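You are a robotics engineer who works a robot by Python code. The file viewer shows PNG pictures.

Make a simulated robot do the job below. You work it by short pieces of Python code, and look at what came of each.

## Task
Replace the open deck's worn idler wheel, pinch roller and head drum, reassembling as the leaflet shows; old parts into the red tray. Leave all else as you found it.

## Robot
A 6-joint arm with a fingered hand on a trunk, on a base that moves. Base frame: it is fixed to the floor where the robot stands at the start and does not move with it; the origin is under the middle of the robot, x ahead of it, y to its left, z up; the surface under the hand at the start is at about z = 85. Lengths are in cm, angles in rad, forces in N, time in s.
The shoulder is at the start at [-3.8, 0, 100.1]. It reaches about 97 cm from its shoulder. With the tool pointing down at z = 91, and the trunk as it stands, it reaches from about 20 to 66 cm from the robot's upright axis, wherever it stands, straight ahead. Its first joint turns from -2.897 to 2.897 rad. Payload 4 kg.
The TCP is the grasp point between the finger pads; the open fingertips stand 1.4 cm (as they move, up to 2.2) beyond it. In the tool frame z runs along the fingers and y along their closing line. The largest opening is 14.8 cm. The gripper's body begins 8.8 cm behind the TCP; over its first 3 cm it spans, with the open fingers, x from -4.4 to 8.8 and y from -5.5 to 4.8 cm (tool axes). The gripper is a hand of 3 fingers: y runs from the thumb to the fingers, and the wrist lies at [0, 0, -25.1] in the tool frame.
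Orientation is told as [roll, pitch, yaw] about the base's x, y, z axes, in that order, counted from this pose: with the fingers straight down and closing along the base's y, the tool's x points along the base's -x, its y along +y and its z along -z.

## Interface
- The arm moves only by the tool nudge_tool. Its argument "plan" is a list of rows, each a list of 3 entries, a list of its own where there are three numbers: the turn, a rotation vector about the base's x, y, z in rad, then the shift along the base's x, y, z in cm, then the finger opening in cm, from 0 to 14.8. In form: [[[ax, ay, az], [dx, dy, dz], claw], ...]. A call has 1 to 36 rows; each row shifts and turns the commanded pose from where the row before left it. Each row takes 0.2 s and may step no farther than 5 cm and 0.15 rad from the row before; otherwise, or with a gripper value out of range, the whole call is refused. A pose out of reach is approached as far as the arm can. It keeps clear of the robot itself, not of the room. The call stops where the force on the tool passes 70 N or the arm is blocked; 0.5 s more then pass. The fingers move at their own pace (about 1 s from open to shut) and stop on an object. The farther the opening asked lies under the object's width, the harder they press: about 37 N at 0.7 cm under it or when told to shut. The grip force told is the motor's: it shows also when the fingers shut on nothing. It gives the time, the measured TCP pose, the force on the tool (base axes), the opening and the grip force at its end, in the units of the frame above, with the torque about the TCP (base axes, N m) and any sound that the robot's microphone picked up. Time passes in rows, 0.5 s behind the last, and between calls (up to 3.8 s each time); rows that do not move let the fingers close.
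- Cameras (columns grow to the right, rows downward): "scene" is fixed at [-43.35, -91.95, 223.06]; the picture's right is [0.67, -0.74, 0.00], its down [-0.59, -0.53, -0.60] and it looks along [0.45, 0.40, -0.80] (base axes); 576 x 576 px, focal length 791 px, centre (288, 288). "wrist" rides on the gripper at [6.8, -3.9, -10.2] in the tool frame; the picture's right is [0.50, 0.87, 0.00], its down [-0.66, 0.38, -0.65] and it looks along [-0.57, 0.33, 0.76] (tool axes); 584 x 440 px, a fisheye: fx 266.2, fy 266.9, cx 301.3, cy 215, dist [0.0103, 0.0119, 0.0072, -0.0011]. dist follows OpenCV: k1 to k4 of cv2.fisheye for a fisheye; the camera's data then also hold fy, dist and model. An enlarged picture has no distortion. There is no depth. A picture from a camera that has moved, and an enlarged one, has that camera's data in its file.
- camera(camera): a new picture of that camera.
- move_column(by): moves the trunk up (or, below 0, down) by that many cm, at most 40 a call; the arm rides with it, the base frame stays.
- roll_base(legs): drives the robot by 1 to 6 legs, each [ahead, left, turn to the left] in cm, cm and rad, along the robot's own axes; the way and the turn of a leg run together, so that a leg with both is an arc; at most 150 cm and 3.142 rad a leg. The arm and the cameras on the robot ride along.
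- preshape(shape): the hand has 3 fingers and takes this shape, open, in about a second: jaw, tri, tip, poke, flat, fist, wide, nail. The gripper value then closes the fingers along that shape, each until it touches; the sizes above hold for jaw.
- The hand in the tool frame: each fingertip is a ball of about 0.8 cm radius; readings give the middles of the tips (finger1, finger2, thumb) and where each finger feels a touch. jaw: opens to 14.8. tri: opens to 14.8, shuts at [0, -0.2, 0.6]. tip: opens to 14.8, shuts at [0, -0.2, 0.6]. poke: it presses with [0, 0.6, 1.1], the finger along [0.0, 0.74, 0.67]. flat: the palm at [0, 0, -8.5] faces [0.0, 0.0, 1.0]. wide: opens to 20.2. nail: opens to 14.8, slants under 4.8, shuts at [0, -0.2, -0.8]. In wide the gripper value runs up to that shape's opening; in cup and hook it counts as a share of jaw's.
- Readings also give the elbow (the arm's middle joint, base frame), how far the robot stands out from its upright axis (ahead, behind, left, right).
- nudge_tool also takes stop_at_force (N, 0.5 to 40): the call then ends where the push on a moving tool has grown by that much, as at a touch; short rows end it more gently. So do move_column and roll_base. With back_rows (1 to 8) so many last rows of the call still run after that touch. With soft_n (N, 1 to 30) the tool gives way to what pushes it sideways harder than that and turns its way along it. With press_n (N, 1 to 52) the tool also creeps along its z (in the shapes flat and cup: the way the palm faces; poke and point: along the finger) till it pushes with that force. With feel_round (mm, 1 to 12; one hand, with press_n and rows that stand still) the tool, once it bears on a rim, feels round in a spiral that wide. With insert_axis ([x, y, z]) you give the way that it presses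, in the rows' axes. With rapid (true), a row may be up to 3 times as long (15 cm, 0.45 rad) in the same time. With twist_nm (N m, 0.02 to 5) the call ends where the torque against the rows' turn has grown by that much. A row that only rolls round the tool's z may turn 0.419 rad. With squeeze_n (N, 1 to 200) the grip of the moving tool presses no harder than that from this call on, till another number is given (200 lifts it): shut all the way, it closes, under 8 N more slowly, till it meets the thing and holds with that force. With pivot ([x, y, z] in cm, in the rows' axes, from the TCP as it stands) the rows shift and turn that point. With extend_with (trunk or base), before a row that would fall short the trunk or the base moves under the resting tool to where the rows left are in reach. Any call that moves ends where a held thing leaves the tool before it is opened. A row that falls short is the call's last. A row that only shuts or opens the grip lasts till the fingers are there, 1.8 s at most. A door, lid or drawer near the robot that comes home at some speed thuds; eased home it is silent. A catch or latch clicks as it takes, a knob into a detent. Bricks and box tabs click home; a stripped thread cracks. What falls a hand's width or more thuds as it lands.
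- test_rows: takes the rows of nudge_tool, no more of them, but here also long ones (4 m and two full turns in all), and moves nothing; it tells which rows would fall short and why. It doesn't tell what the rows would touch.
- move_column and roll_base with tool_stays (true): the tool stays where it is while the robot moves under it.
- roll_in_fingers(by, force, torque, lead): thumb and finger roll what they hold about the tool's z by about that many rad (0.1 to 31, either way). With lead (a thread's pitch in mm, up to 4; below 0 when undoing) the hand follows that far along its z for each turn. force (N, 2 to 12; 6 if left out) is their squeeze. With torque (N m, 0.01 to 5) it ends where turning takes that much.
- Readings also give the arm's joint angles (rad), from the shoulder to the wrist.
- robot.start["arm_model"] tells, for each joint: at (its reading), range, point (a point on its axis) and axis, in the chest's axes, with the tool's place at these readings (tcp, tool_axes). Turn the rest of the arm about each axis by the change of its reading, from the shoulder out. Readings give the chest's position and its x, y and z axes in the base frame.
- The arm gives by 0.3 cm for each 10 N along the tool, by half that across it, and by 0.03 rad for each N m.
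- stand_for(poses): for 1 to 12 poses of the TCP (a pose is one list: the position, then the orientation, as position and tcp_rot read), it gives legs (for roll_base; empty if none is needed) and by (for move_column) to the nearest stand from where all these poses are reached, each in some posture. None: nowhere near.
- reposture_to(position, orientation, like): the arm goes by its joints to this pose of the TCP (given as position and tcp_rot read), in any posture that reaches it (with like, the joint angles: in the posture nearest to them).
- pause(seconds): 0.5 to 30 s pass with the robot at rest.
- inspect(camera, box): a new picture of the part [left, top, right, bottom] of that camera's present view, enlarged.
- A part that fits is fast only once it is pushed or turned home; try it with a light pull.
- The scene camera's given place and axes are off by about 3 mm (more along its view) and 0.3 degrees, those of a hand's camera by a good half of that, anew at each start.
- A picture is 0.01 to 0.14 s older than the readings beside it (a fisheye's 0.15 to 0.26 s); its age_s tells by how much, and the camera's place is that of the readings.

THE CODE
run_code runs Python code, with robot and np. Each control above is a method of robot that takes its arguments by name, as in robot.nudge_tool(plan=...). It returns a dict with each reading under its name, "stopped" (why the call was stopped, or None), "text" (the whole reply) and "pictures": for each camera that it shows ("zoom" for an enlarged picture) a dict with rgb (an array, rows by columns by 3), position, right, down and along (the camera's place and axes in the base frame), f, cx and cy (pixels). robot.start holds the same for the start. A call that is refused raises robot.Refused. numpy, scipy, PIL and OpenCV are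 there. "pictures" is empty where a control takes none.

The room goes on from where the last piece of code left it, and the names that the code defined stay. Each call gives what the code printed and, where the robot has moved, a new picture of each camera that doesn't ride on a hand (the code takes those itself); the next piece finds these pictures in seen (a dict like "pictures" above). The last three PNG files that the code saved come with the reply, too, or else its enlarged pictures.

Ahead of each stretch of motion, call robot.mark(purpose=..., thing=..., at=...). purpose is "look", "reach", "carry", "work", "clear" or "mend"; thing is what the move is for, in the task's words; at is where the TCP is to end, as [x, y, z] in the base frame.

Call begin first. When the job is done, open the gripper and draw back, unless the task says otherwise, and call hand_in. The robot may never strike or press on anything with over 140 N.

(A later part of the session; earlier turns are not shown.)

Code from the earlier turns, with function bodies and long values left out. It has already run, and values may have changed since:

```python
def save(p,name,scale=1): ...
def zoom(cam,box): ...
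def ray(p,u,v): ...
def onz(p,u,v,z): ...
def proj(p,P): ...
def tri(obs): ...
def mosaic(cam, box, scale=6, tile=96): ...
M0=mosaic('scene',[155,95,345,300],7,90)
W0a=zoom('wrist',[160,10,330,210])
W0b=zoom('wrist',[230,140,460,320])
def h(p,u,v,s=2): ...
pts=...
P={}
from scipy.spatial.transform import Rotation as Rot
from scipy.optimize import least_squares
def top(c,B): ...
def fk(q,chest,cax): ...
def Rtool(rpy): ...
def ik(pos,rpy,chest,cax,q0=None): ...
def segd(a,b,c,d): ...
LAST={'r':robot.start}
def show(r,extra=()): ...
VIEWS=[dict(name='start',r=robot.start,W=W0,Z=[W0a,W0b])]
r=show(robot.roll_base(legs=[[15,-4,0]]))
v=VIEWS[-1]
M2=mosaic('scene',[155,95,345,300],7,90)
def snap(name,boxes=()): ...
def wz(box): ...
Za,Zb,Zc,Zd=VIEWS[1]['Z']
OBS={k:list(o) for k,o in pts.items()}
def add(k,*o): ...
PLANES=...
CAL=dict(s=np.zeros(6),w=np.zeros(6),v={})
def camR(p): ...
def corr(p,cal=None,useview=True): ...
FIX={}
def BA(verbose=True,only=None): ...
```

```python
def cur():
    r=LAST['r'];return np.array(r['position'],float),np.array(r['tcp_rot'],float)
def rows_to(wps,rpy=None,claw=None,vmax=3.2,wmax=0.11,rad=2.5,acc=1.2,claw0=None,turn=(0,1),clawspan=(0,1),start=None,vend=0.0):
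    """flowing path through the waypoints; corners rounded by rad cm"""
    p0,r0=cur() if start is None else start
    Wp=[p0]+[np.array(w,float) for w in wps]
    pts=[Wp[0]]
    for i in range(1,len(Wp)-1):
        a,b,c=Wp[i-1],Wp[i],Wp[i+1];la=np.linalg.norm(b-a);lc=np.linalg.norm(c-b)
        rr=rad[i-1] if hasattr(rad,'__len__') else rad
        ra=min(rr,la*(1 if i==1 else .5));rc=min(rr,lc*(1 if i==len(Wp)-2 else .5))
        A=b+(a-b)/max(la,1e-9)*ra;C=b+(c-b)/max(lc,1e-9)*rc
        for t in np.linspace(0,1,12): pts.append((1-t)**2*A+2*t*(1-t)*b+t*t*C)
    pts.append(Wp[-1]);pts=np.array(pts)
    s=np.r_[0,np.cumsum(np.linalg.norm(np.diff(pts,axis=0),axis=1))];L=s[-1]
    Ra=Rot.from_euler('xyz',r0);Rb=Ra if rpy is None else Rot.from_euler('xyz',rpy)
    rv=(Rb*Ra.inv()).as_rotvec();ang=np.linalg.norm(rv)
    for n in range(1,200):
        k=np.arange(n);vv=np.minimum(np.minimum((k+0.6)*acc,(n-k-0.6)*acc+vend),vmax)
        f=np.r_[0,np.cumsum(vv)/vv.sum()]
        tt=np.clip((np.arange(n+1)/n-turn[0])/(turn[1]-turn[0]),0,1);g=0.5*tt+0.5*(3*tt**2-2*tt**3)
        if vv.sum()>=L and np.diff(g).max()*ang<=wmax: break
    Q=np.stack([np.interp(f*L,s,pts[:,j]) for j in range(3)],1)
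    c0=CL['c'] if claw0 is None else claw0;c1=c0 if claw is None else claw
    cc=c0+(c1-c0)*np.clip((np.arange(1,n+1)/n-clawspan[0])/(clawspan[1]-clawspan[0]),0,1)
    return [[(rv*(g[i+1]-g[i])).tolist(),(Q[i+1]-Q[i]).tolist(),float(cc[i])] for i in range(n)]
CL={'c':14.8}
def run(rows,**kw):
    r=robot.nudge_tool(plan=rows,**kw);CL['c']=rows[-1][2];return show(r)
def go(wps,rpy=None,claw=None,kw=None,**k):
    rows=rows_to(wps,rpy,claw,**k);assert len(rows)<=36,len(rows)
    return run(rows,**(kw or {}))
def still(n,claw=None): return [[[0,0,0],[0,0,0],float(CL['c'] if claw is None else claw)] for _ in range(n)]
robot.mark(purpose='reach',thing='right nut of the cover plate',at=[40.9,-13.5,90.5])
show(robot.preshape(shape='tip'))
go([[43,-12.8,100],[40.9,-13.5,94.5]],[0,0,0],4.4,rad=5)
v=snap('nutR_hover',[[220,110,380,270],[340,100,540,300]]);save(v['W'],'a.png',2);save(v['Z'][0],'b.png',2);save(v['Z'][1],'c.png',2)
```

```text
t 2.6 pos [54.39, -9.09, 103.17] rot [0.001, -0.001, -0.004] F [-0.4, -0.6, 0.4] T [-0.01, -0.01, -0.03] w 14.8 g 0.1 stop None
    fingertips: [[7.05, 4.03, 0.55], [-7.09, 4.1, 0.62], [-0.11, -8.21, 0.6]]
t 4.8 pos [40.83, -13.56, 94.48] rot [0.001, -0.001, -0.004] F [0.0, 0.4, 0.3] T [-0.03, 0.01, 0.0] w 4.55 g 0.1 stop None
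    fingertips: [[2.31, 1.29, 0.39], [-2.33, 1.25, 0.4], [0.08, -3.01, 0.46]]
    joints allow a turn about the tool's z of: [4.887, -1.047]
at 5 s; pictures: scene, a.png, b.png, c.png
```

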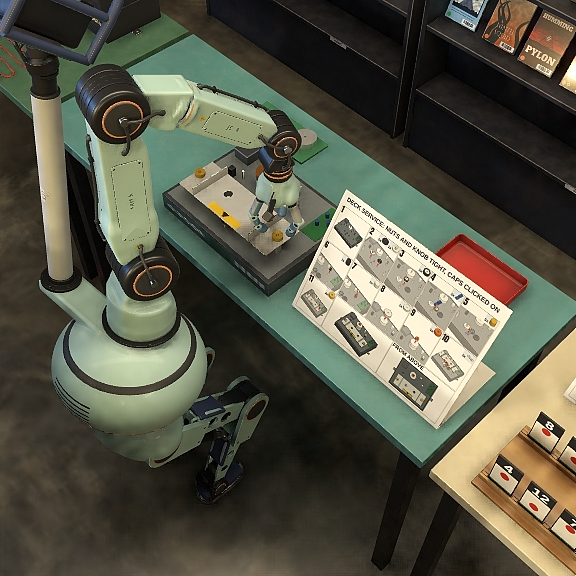

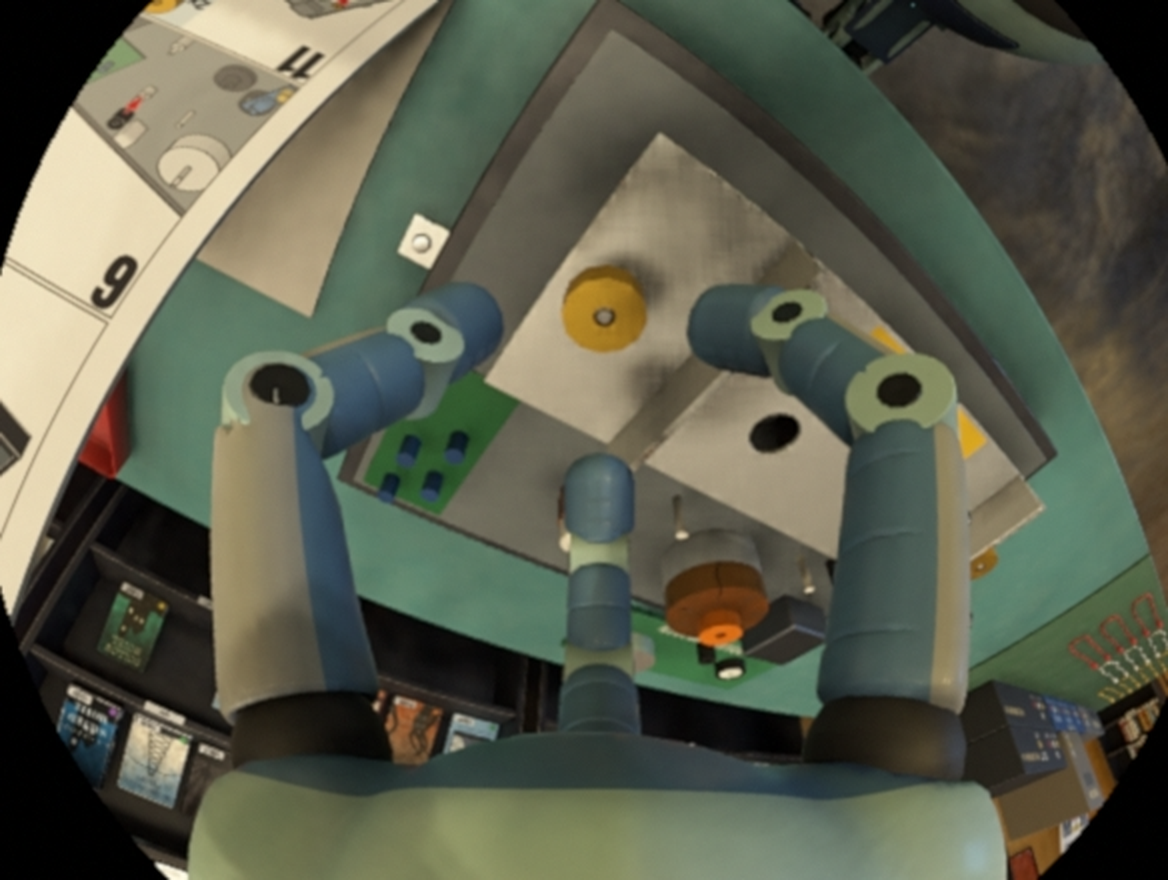

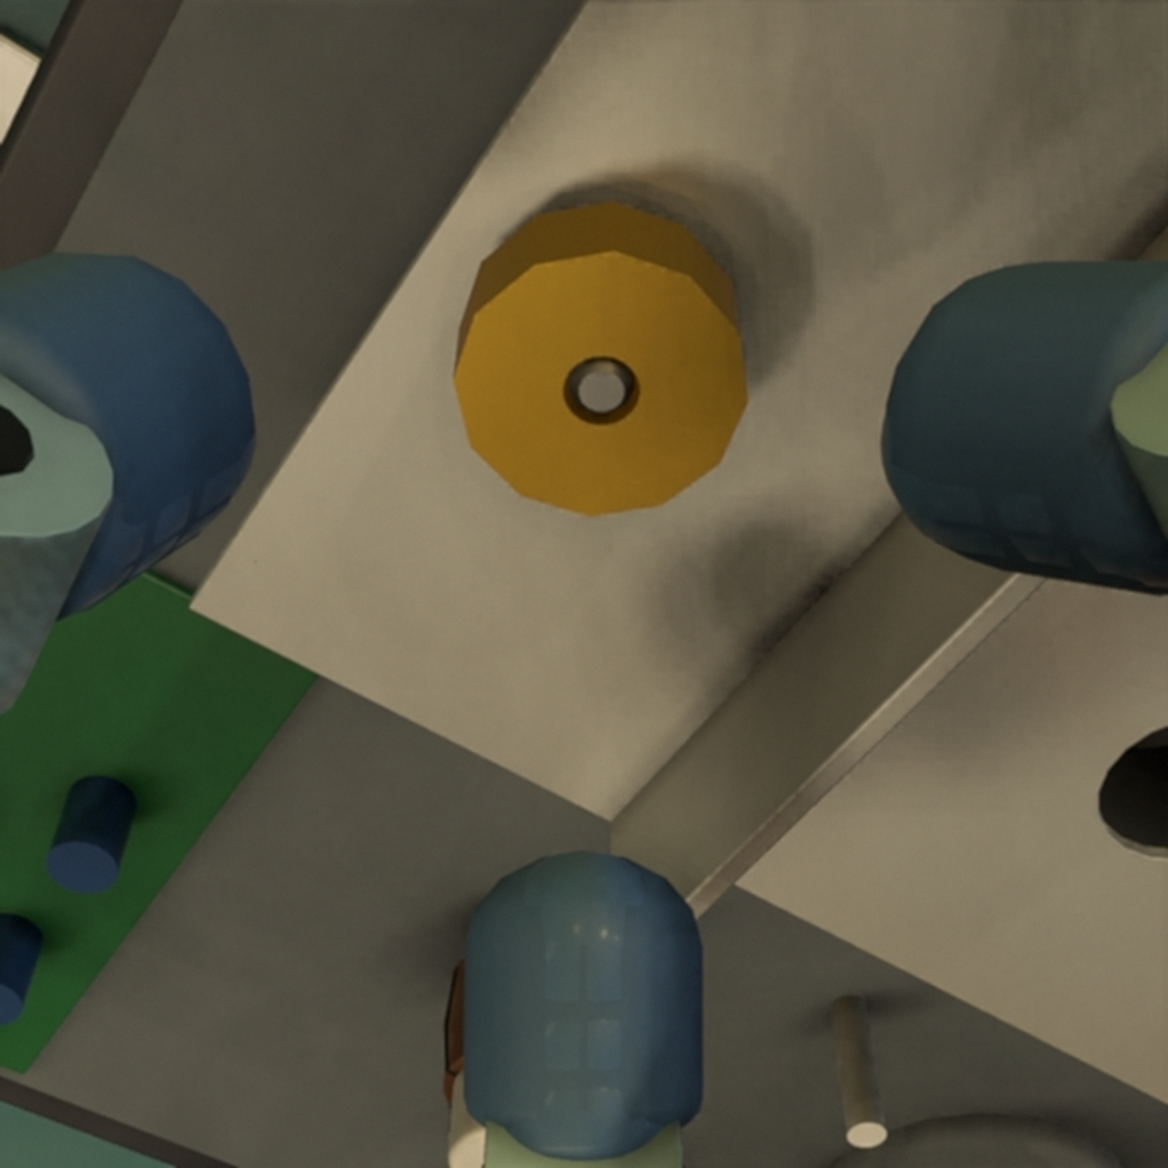

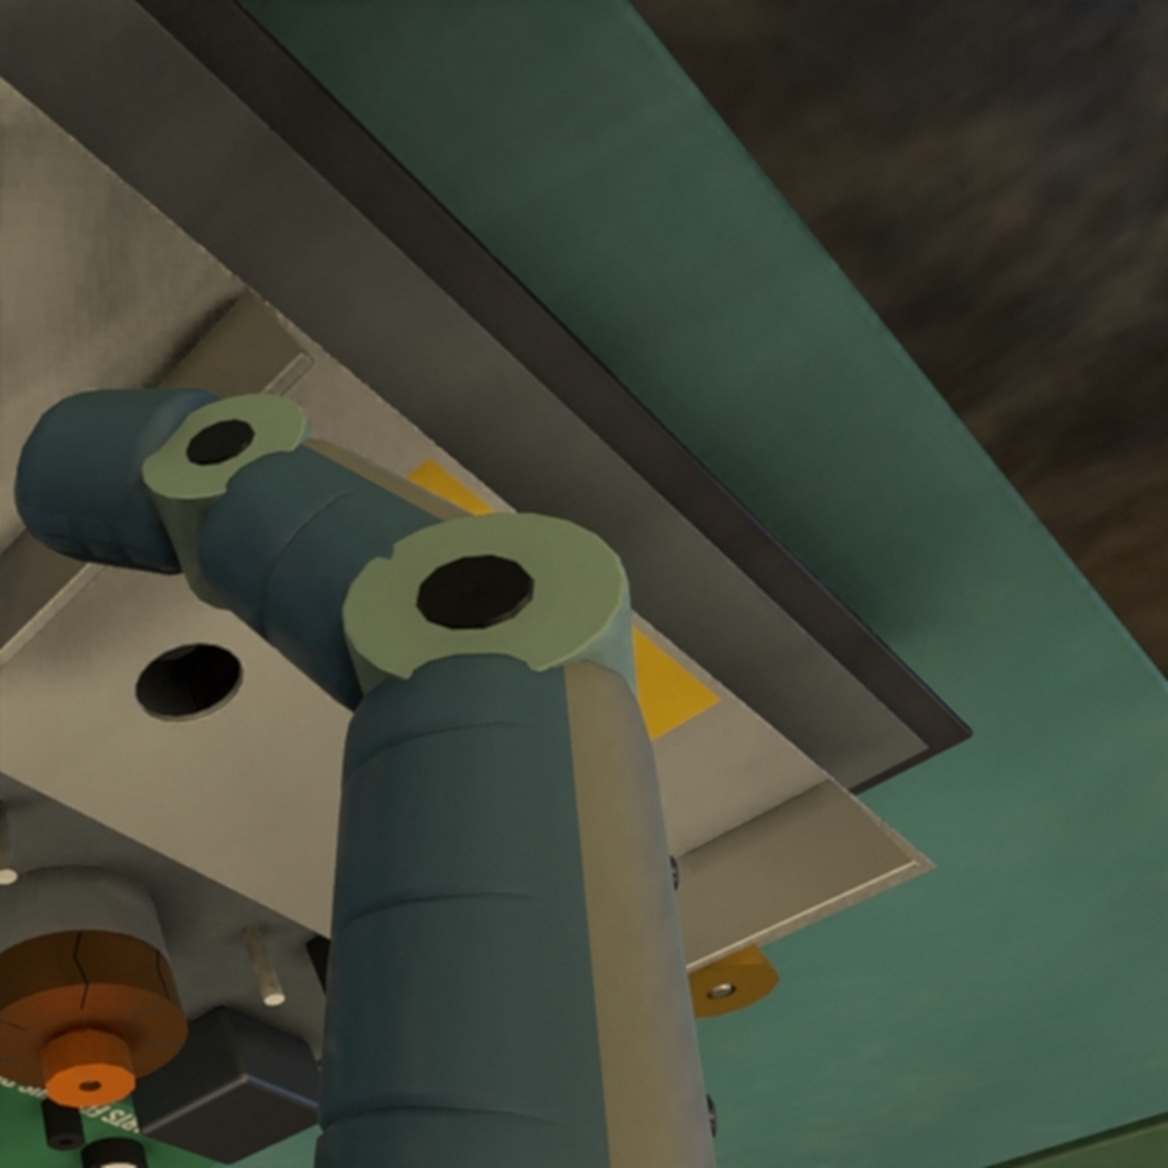

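```python
Za,Zb=v['Z']
add('nutR',h(Za,601,390));add('plateBR',h(Za,190,606));add('cap1',h(Za,83,866));add('pinR',h(Za,866,1134))
add('holeR',h(Zb,189,681));add('knob',h(Zb,90,1086));add('pinL',h(Zb,274,1000));add('nutL',h(Zb,721,990));add('lab_FL',h(Zb,720,699));add('lab_FR',h(Zb,431,459));add('plateFL',h(Zb,936,867));add('ribR_F_top',h(Zb,307,357));add('newroller',h(Zb,66,1141))
BA()
def onzc(o,z): return onz(corr(o[0]),o[1],o[2],z)
zt=P['nutR'][2]
for uv in [(454,374),(747,398),(612,251),(593,517),(564,390),(639,390),(579,386),(626,386)]:
    X=onzc(h(Za,*uv),zt);print(uv,X,np.linalg.norm(X-P['nutR']))
def height_on_vertical(o,xy):
    q=corr(o[0]);d=ray(q,o[1],o[2]);t=((np.array(xy[:2])-q['position'][:2])@d[:2])/(d[:2]@d[:2]);return (q['position']+t*d)
print(height_on_vertical(h(Za,612,201),onzc(h(Za,612,251),zt)))
save(mosaic('scene',[235,165,325,255],10,90),'a.png')
```

```text
nutR [ 40.78 -13.54  90.63] sd [0.23 0.19 0.27] res [0.05 0.02 0.01]
nutL [42.92 13.37 90.62] sd [0.24 0.23 0.27] res [0.01 0.01 0.01 0.02]
knob [54.88  2.36 90.67] sd [0.25 0.21 0.28] res [0.02 0.01 0.01 0.01]
capW [52.24 -8.42 89.35] sd [0.24 0.2  0.29] res [0.05 0.06 0.02]
plateFR [ 35.45 -14.81  89.28] sd [0.22 0.19 0.27] res [0.01 0.  ]
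plateBR [ 45.77 -15.66  89.28] sd [0.23 0.19 0.27] res [0.14 0.02 0.01]
plateFL [37.9  15.43 89.28] sd [0.24 0.23 0.27] res [0.04 0.02 0.02 0.01]
ribR_F_top [35.92 -9.28 91.63] sd [0.22 0.19 0.27] res [0.03 0.01 0.01]
ribR_B_top [ 46.25 -10.1   91.62] sd [0.23 0.19 0.27] res [0.05 0.01 0.02]
ribL_F_top [37.48  9.95 91.63] sd [0.23 0.22 0.27] res [0.02 0.01 0.02]
holeR [42.44 -4.68 89.28] sd [0.23 0.2  0.27] res [0.05 0.01 0.02 0.02]
holeL [43.17  4.28 89.28] sd [0.24 0.21 0.27] res [0.06 0.04 0.01]
pinL [52.03  8.09 87.67] sd [0.25 0.22 0.28] res [0.03 0.01 0.02 0.02]
newdrum [75.39  8.59 82.81] sd [0.35 0.27 0.36] res [0.02 0.05 0.02]
newidler [74.34 21.62 82.16] sd [0.36 0.33 0.37] res [0.02 0.03 0.03]
matFR [69.06  4.34 80.62] sd [0.29 0.23 0.32] res [0.02 0.1  0.06]
matBR [78.88  3.54 80.62] sd [0.32 0.24 0.32] res [0.04 0.05 0.02]
pcbFL [ 48.85 -13.22  85.25] sd [0.24 0.19 0.28] res [0.   0.02 0.02]
pcbFR [ 48.44 -18.12  85.24] sd [0.24 0.19 0.28] res [0.04 0.02 0.01]
tri_tip [37.07  0.31 89.28] sd [0.23 0.2  0.27] res [0.03 0.01 0.02]
pinR [51.16 -2.85 87.67] sd [0.24 0.2  0.28] res [0.04 0.02 0.   0.01]
newroller [71.41 15.89 82.82] sd [0.32 0.29 0.34] res [0.01 0.01 0.  ]
tri_L [38.64  1.21 89.28] sd [0.23 0.2  0.27] res [0.02 0.02 0.01]
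tri_R [38.47 -0.8  89.28] sd [0.23 0.2  0.27] res [0.03 0.01 0.  ]
lab_BL [39.25  5.15 89.28] sd [0.23 0.21 0.27] res [0.04 0.02 0.01]
lab_FL [37.28  5.29 89.28] sd [0.23 0.21 0.27] res [0.03 0.01 0.01 0.01]
lab_BR [38.44 -4.78 89.28] sd [0.23 0.2  0.27] res [0.02 0.02 0.02]
lab_FR [36.48 -4.61 89.28] sd [0.22 0.2  0.27] res [0.03 0.01 0.02]
plateBL [48.21 14.61 89.28] sd [0.25 0.23 0.27] res [0.04 0.03]
cap1 [ 52.67 -14.99  86.63] sd [0.24 0.19 0.28] res [0.03 0.07 0.01 0.03]
cap2 [ 56.04 -15.25  86.63] sd [0.25 0.19 0.28] res [0.04 0.11 0.01]
capstan [53.59 -8.54 88.16] sd [0.25 0.2  0.3 ] res [0.02 0.01]
matBL [80.92 27.28 80.62] sd [0.34 0.3  0.32] res [0.03 0.15 0.04]
matFL [71.04 28.04 80.62] sd [0.31 0.3  0.32] res [0.03 0.01 0.04]
s [ 0.06 -0.26 -0.36] [-1.27  2.13 -3.15] w [ 0.   -0.08  0.06] [-0.04  0.5  -0.5 ] sd [0.16 0.17 0.29] [1.71 1.62 1.78] cost 33.8
0 [0.01 0.04 0.01] [ 0.38 -0.26  0.52]
1 [-0.08 -0.02  0.02] [0.02 0.13 0.28]
2 [ 0.04 -0.01 -0.04] [-0.4   0.13 -0.76]
(454, 374) [ 41.29 -14.73  90.63] 1.2902701208206464
(747, 398) [ 40.21 -12.38  90.63] 1.294631210524012
(612, 251) [ 39.62 -14.1   90.63] 1.2849103394574362
(593, 517) [ 41.96 -12.94  90.63] 1.3237285027658898
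(564, 390) [ 40.95 -13.82  90.63] 0.322505964419042
(639, 390) [ 40.62 -13.24  90.63] 0.3373339534193311
(579, 386) [ 40.85 -13.72  90.63] 0.1927557510374266
(626, 386) [ 40.64 -13.36  90.63] 0.22451780325701037
[ 39.62 -14.09  89.62]
at 5 s; pictures: a.png
```

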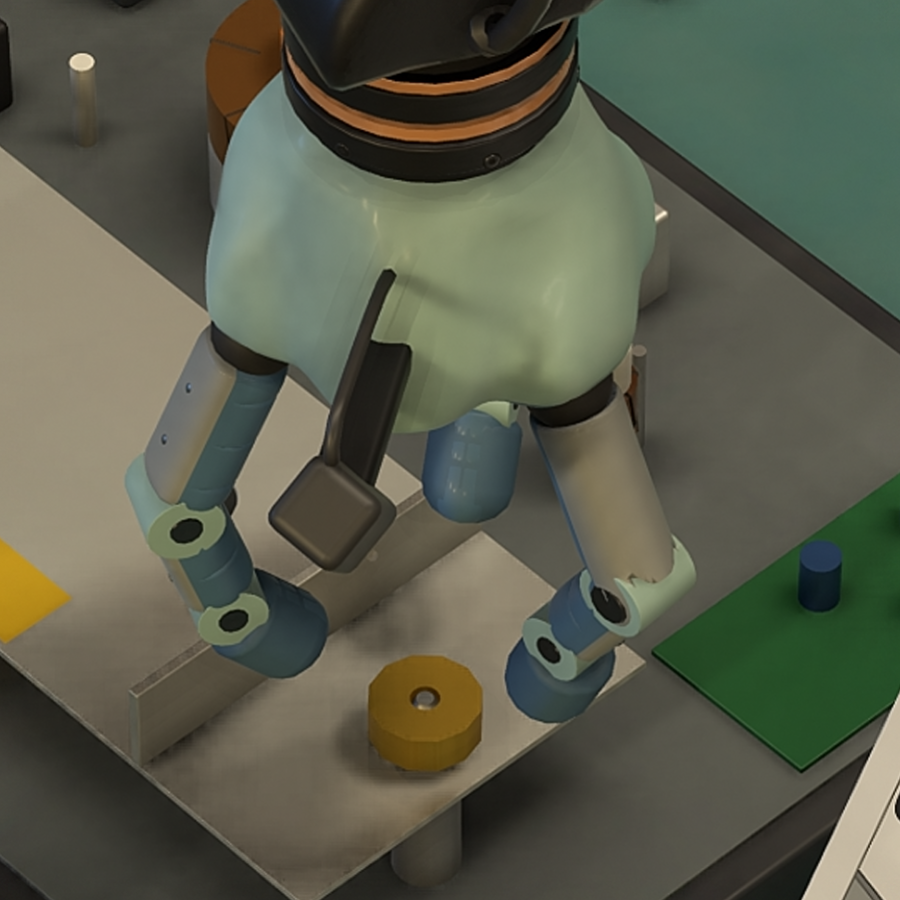

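```python
def line(to,step=0.5,claw=None):
    p,_=cur();d=np.array(to,float)-p;n=max(1,int(np.ceil(np.linalg.norm(d)/step)))
    return [[[0,0,0],(d/n).tolist(),float(CL['c'] if claw is None else claw)] for _ in range(n)]
def seg(d,n,claw=None,rv=(0,0,0)): return [[(np.array(rv)/n).tolist(),(np.array(d,float)/n).tolist(),float(CL['c'] if claw is None else claw)] for _ in range(n)]
p,_=cur()
rows=seg([40.78-p[0],-13.32-p[1],91.5-p[2]],5,4.0)+seg([0,0,-1.5],7,4.0)+seg([0,0,0.25],1,4.0)
r=run(rows,stop_at_force=3,back_rows=1)
v=snap('nutR_down',[[220,110,380,270]]);save(v['Z'][0],'b.png',2)
```

```text
t 8.2 pos [40.85, -13.25, 91.05] rot [0.001, -0.001, -0.004] F [-0.1, 0.3, -0.4] T [0.0, 0.02, -0.03] w 4.07 g 0.1 stop None
    fingertips: [[2.44, 1.33, 0.57], [-2.41, 1.38, 0.6], [-0.01, -2.71, 0.61]]
    joints allow a turn about the tool's z of: [4.887, -1.047]
    a touch in row 11; it went on from row 13
at 8 s; pictures: scene, b.png
```

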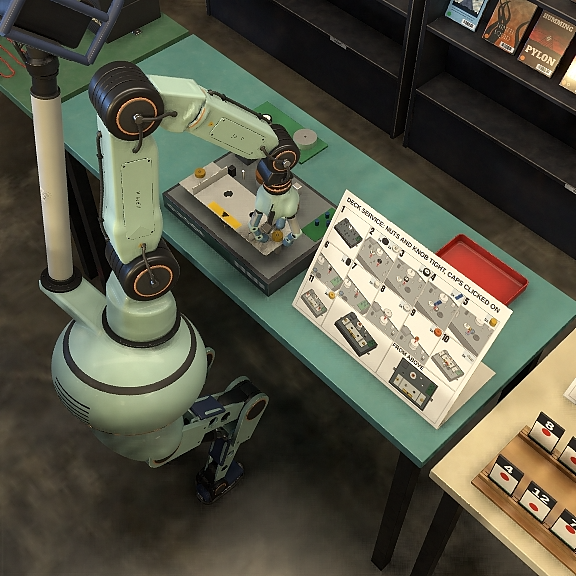

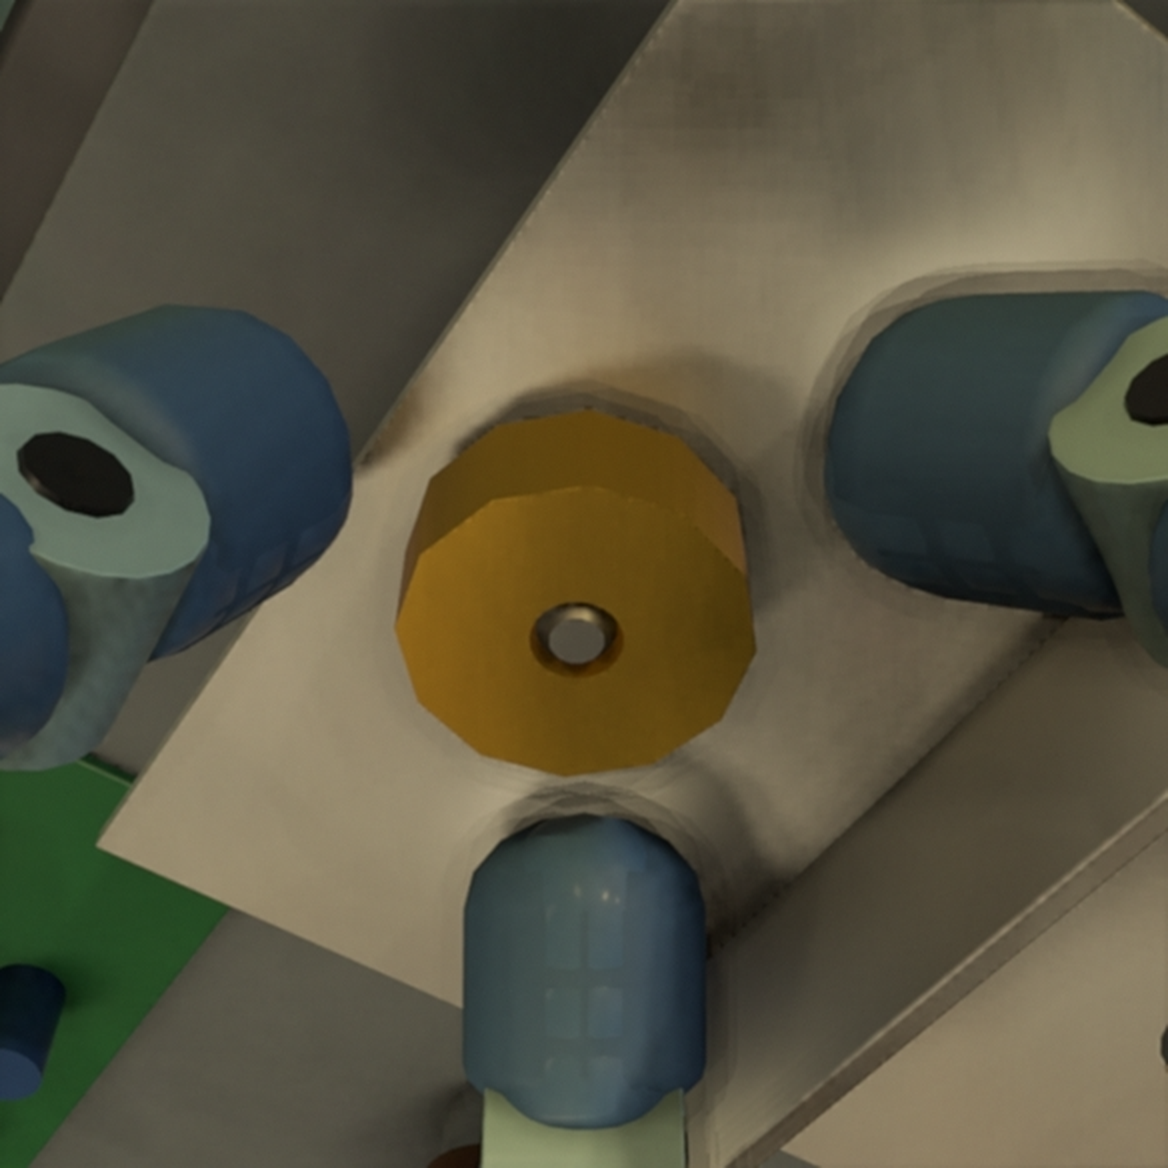

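```python
Za=v['Z'][0];add('nutR',h(Za,576,639));add('plateBR',h(Za,97,846))
robot.mark(purpose='work',thing='right nut of the cover plate: unscrew',at=[40.8,-13.5,91.8])
run(seg([-0.06,-0.22,-0.05],1,3.4))
r=show(robot.roll_in_fingers(by=-6.28,force=9,lead=-1.2));print(r['text'])
v=snap('nutR_1turn',[[220,110,380,270]]);save(v['Z'][0],'b.png',2)
```

```text
t 8.8 pos [40.57, -13.44, 90.89] rot [0.001, -0.001, -0.004] F [-0.3, 1.5, -1.2] T [-0.02, -0.06, -0.01] w 3.41 g 0.1 stop None
    fingertips: [[1.64, 0.93, 0.23], [-1.52, 0.93, 0.3], [-0.01, -1.97, 0.3]]
    touch: [[1.09, 0.72, 0.29], [-0.9, 0.65, 0.32], [0.19, -1.29, 0.31]]
    joints allow a turn about the tool's z of: [4.887, -1.047]
t 28.1 pos [40.9, -13.43, 91.96] rot [0.008, -0.009, 1.021] F [-0.7, 0.6, 1.1] T [0.05, 0.07, -0.01] w 0.71 g 6.4 stop the grip shut on nothing
    mean force: [-0.61, 0.56, 1.03]
    fingertips: [[1.49, 0.76, 0.66], [-1.06, 0.6, 0.65], [-0.03, -1.01, 0.63]]
    touch: [[1.17, 1.1, 1.5], [-0.7, 1.0, 1.51], [0.15, -1.11, 1.49]]
    fingers rolled: -0.698
    strokes: 1
    stopped: the grip shut on nothing
t: 28.1
position: [40.9, -13.43, 91.96]
tcp_rot: [0.008, -0.009, 1.021]
ft_force: [-0.7, 0.6, 1.1]
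mean force: [-0.61, 0.56, 1.03]
ft_torque: [0.05, 0.07, -0.01]
grip_width: 0.71
grasp_force: 6.4
shape: tip
fingertips: [[1.49, 0.76, 0.66], [-1.06, 0.6, 0.65], [-0.03, -1.01, 0.63]]
touch: [[1.17, 1.1, 1.5], [-0.7, 1.0, 1.51], [0.15, -1.11, 1.49]]
joint angles: [0.353, -0.201, 0.0, 2.321, 0.105, 0.843, -3.014]
elbow: [14.98, -2.64, 137.46]
trunk travel left (down, up): [-15.0, 16.7]
robot x, y, heading: [14.75, -3.82, -0.005]
stands out: [31.9, 31.6, 34.5, 26.0]
chest position: [8.05, -4.13, 100.58]
chest axes: [[0.9806, -0.0026, -0.196], [0.0026, 1.0, -0.0001], [0.196, -0.0004, 0.9806]]
fingers rolled: -0.698
strokes: 1
stopped: the grip shut on nothing
at 28 s; pictures: scene, b.png
```

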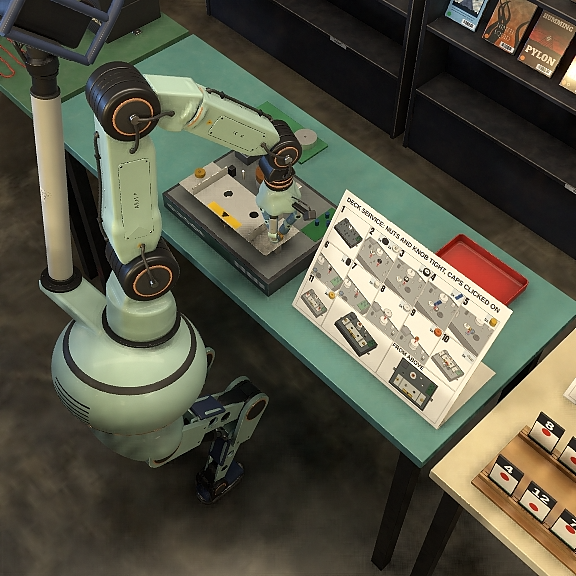

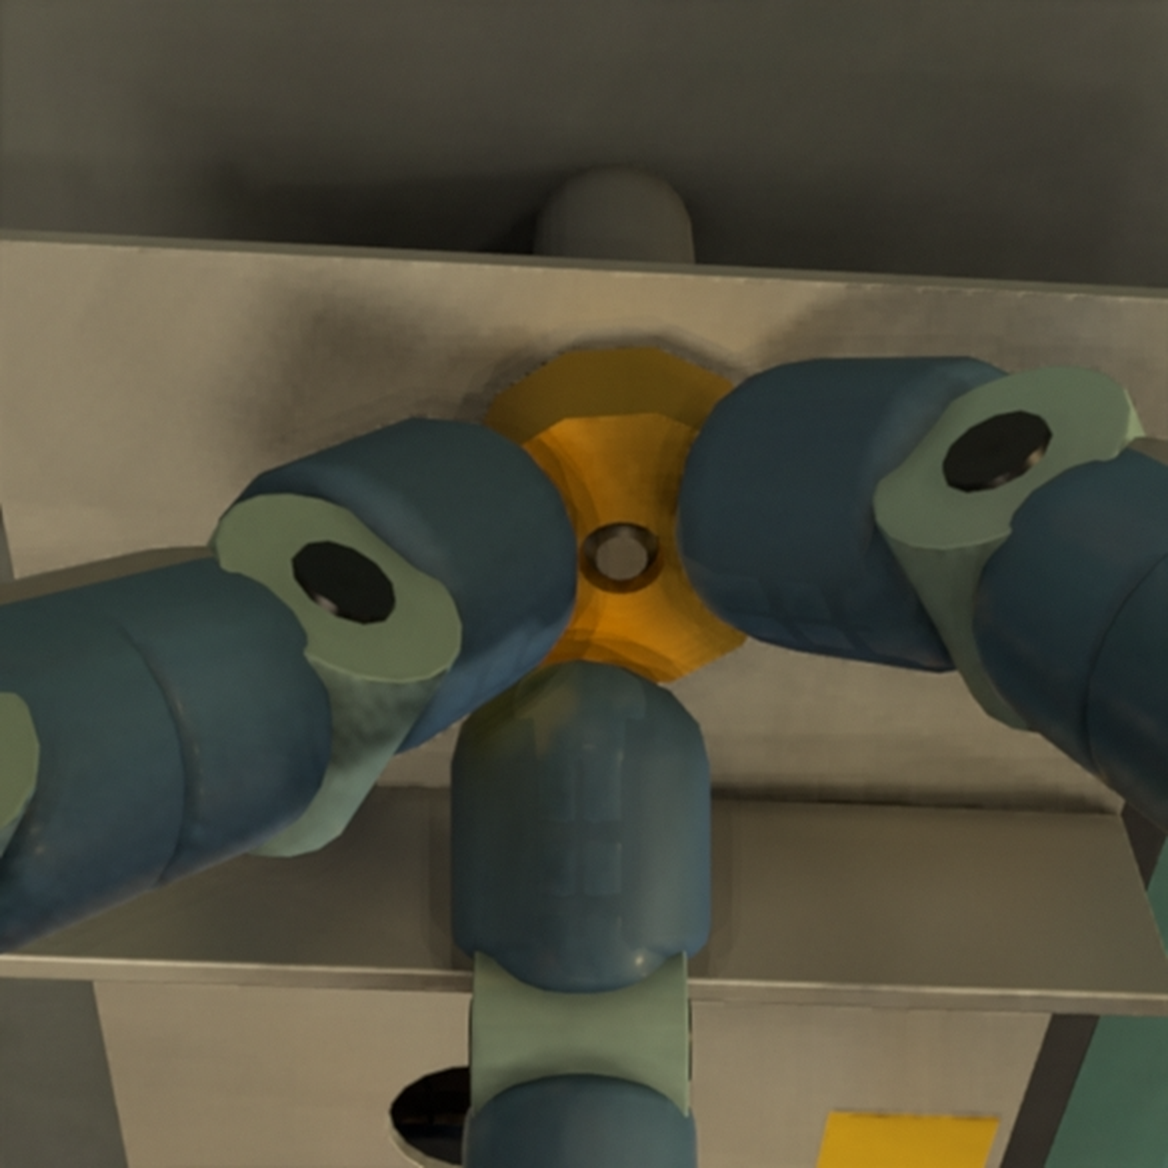

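```python
Za=v['Z'][0]
def toolR(r): return Rtool(r['tcp_rot'])
def to_tool(r,X): return toolR(r).T@(np.array(X)-np.array(r['position']))
def finger_pt(o,ang,off):
    # intersect with side plane of a finger whose radial direction in tool frame is ang
    q=corr(o[0]);r=VIEWS[o[0]['view']]['r'];R=toolR(r)
    c=to_tool(r,q['position']);d=R.T@ray(q,o[1],o[2])
    e=np.array([np.cos(ang),np.sin(ang),0]);n=np.array([-np.sin(ang),np.cos(ang),0]);n=n*np.sign(n@c)
    t=(off-c@n)/(d@n);X=c+t*d;return np.array([X@e,X[2]])
for off in (0.8,0.95):
    print('off',off)
    W=VIEWS[0]['W'];print('open',[finger_pt(h(W,*uv),a,off) for uv,a in [((264,266),-np.pi/2),((233,383),-np.pi/2),((931,266),np.pi/6),((965,387),np.pi/6)]])
    W=VIEWS[2]['W'];print('4.55',[finger_pt(h(W,*uv),a,off) for uv,a in [((424,332),-np.pi/2),((279,385),-np.pi/2),((787,312),np.pi/6),((899,390),np.pi/6)]])
    print('4.07',finger_pt(h(VIEWS[3]['Z'][0],75,475),-np.pi/2,off))
    print('now',finger_pt(h(Za,343,581),-np.pi/2,off),finger_pt(h(Za,997,451),np.pi/6,off))
add('nutR2',h(Za,621,558))
for Z,uvs in ((VIEWS[3]['Z'][0],[(396,625),(756,648),(585,486),(570,776)]),(Za,[(573,417),(659,414),(668,683)])):
    for uv in uvs:
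        X=onzc(h(Z,*uv),90.63)-P['nutR'];print(uv,X,np.degrees(np.arctan2(X[1],X[0]))%30)
print(onzc(h(Za,621,558),90.6))
save(v['W'],'a.png',2);save(mosaic('scene',[235,165,325,255],10,90),'c.png')
```

```text
off 0.8
open [array([ 7.69, -2.  ]), array([ 6.55, -4.94]), array([ 7.52, -1.89]), array([ 6.42, -4.97])]
4.55 [array([ 4.4, -1.8]), array([ 6.06, -4.57]), array([ 4.64, -1.2 ]), array([ 5.6, -4.4])]
4.07 [ 3.77 -1.41]
now [ 2.27 -1.82] [ 3.09 -1.04]
off 0.95
open [array([ 7.59, -2.21]), array([ 6.48, -5.08]), array([ 7.42, -2.11]), array([ 6.35, -5.11])]
4.55 [array([ 4.39, -2.01]), array([ 6.  , -4.71]), array([ 4.62, -1.43]), array([ 5.56, -4.55])]
4.07 [ 3.78 -1.62]
now [ 2.31 -2.04] [ 3.11 -1.28]
(396, 625) [ 0.57 -1.02  0.  ] 29.25158433626823
(756, 648) [-0.55  1.35  0.  ] 22.222395767838023
(585, 486) [-1.13 -0.41  0.  ] 20.165468130335853
(570, 776) [1.21 0.78 0.  ] 2.9291207747236214
(573, 417) [ 0.37 -1.    0.  ] 19.9970541012557
(659, 414) [-0.27 -1.01  0.  ] 15.188458635138758
(668, 683) [-0.34  1.52  0.  ] 12.733055697615086
[ 40.81 -13.26  90.6 ]
at 28 s; pictures: a.png, c.png
```

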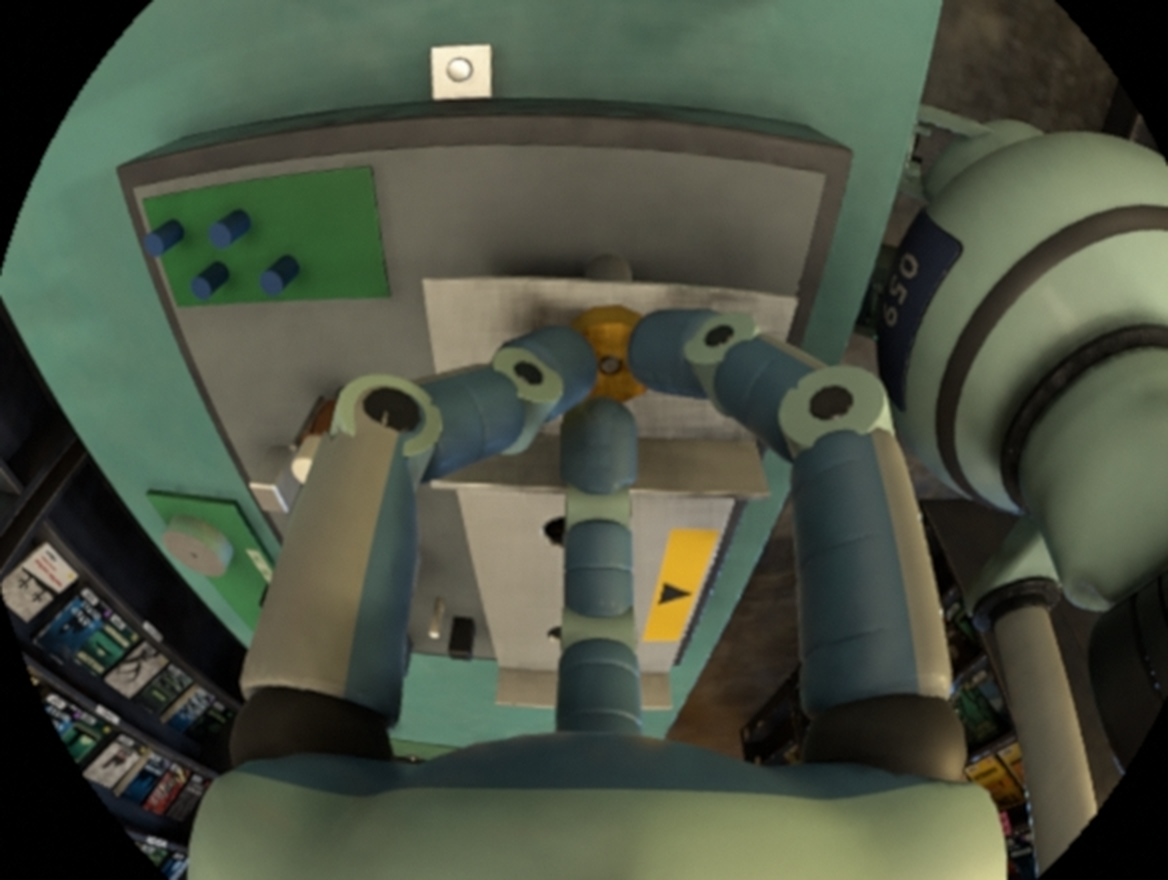

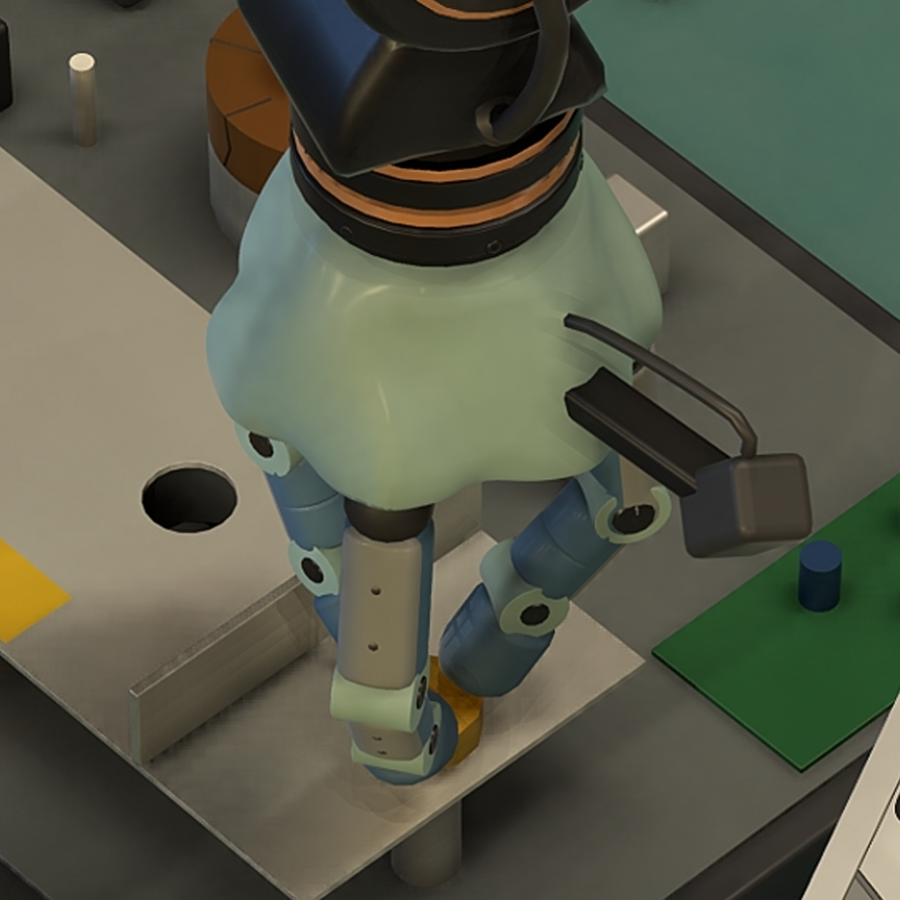

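```python
robot.mark(purpose='mend',thing='right nut of the cover plate: grip anew with upright pads',at=[40.8,-13.5,94.5])
go([[40.85,-13.45,94.5]],claw=3.0)
show(robot.preshape(shape='jaw'));CL['c']=14.8
go([[40.8,-13.5,93.5]],[0,0,0],4.0,wmax=0.14)
v=snap('nutR_jaw',[[220,110,380,270]]);save(v['W'],'a.png',2);save(v['Z'][0],'b.png',2);save(mosaic('scene',[235,165,325,255],10,90),'c.png')
```

```text
t 29.2 pos [40.93, -13.57, 94.6] rot [0.006, -0.01, 1.024] F [-0.1, -1.2, -0.6] T [-0.03, 0.0, -0.02] w 2.93 g 0.1 stop None
    fingertips: [[2.04, 1.24, 0.58], [-1.95, 1.11, 0.64], [0.04, -2.35, 0.61]]
    joints allow a turn about the tool's z of: [5.934, 0.0]
t 30.1 pos [40.91, -13.55, 94.58] rot [0.005, -0.009, 1.021] F [-0.5, -0.3, -0.6] T [-0.01, 0.02, -0.02] w 13.73 g 0.3 stop None
    fingertips: [[7.08, 3.99, 0.61], [-6.96, 4.12, 0.72], [0.03, -8.0, 0.6]]
t 32.6 pos [40.73, -13.47, 93.58] rot [0.002, 0.004, 0.005] F [0.2, 0.1, -0.7] T [0.0, 0.0, 0.03] w 3.9 g 0.0 stop None
    fingertips: [[1.79, 1.03, 0.29], [-1.79, 0.98, 0.23], [0.08, -2.37, 0.4]]
    joints allow a turn about the tool's z of: [4.887, -1.047]
at 33 s; pictures: scene, a.png, b.png, c.png
```

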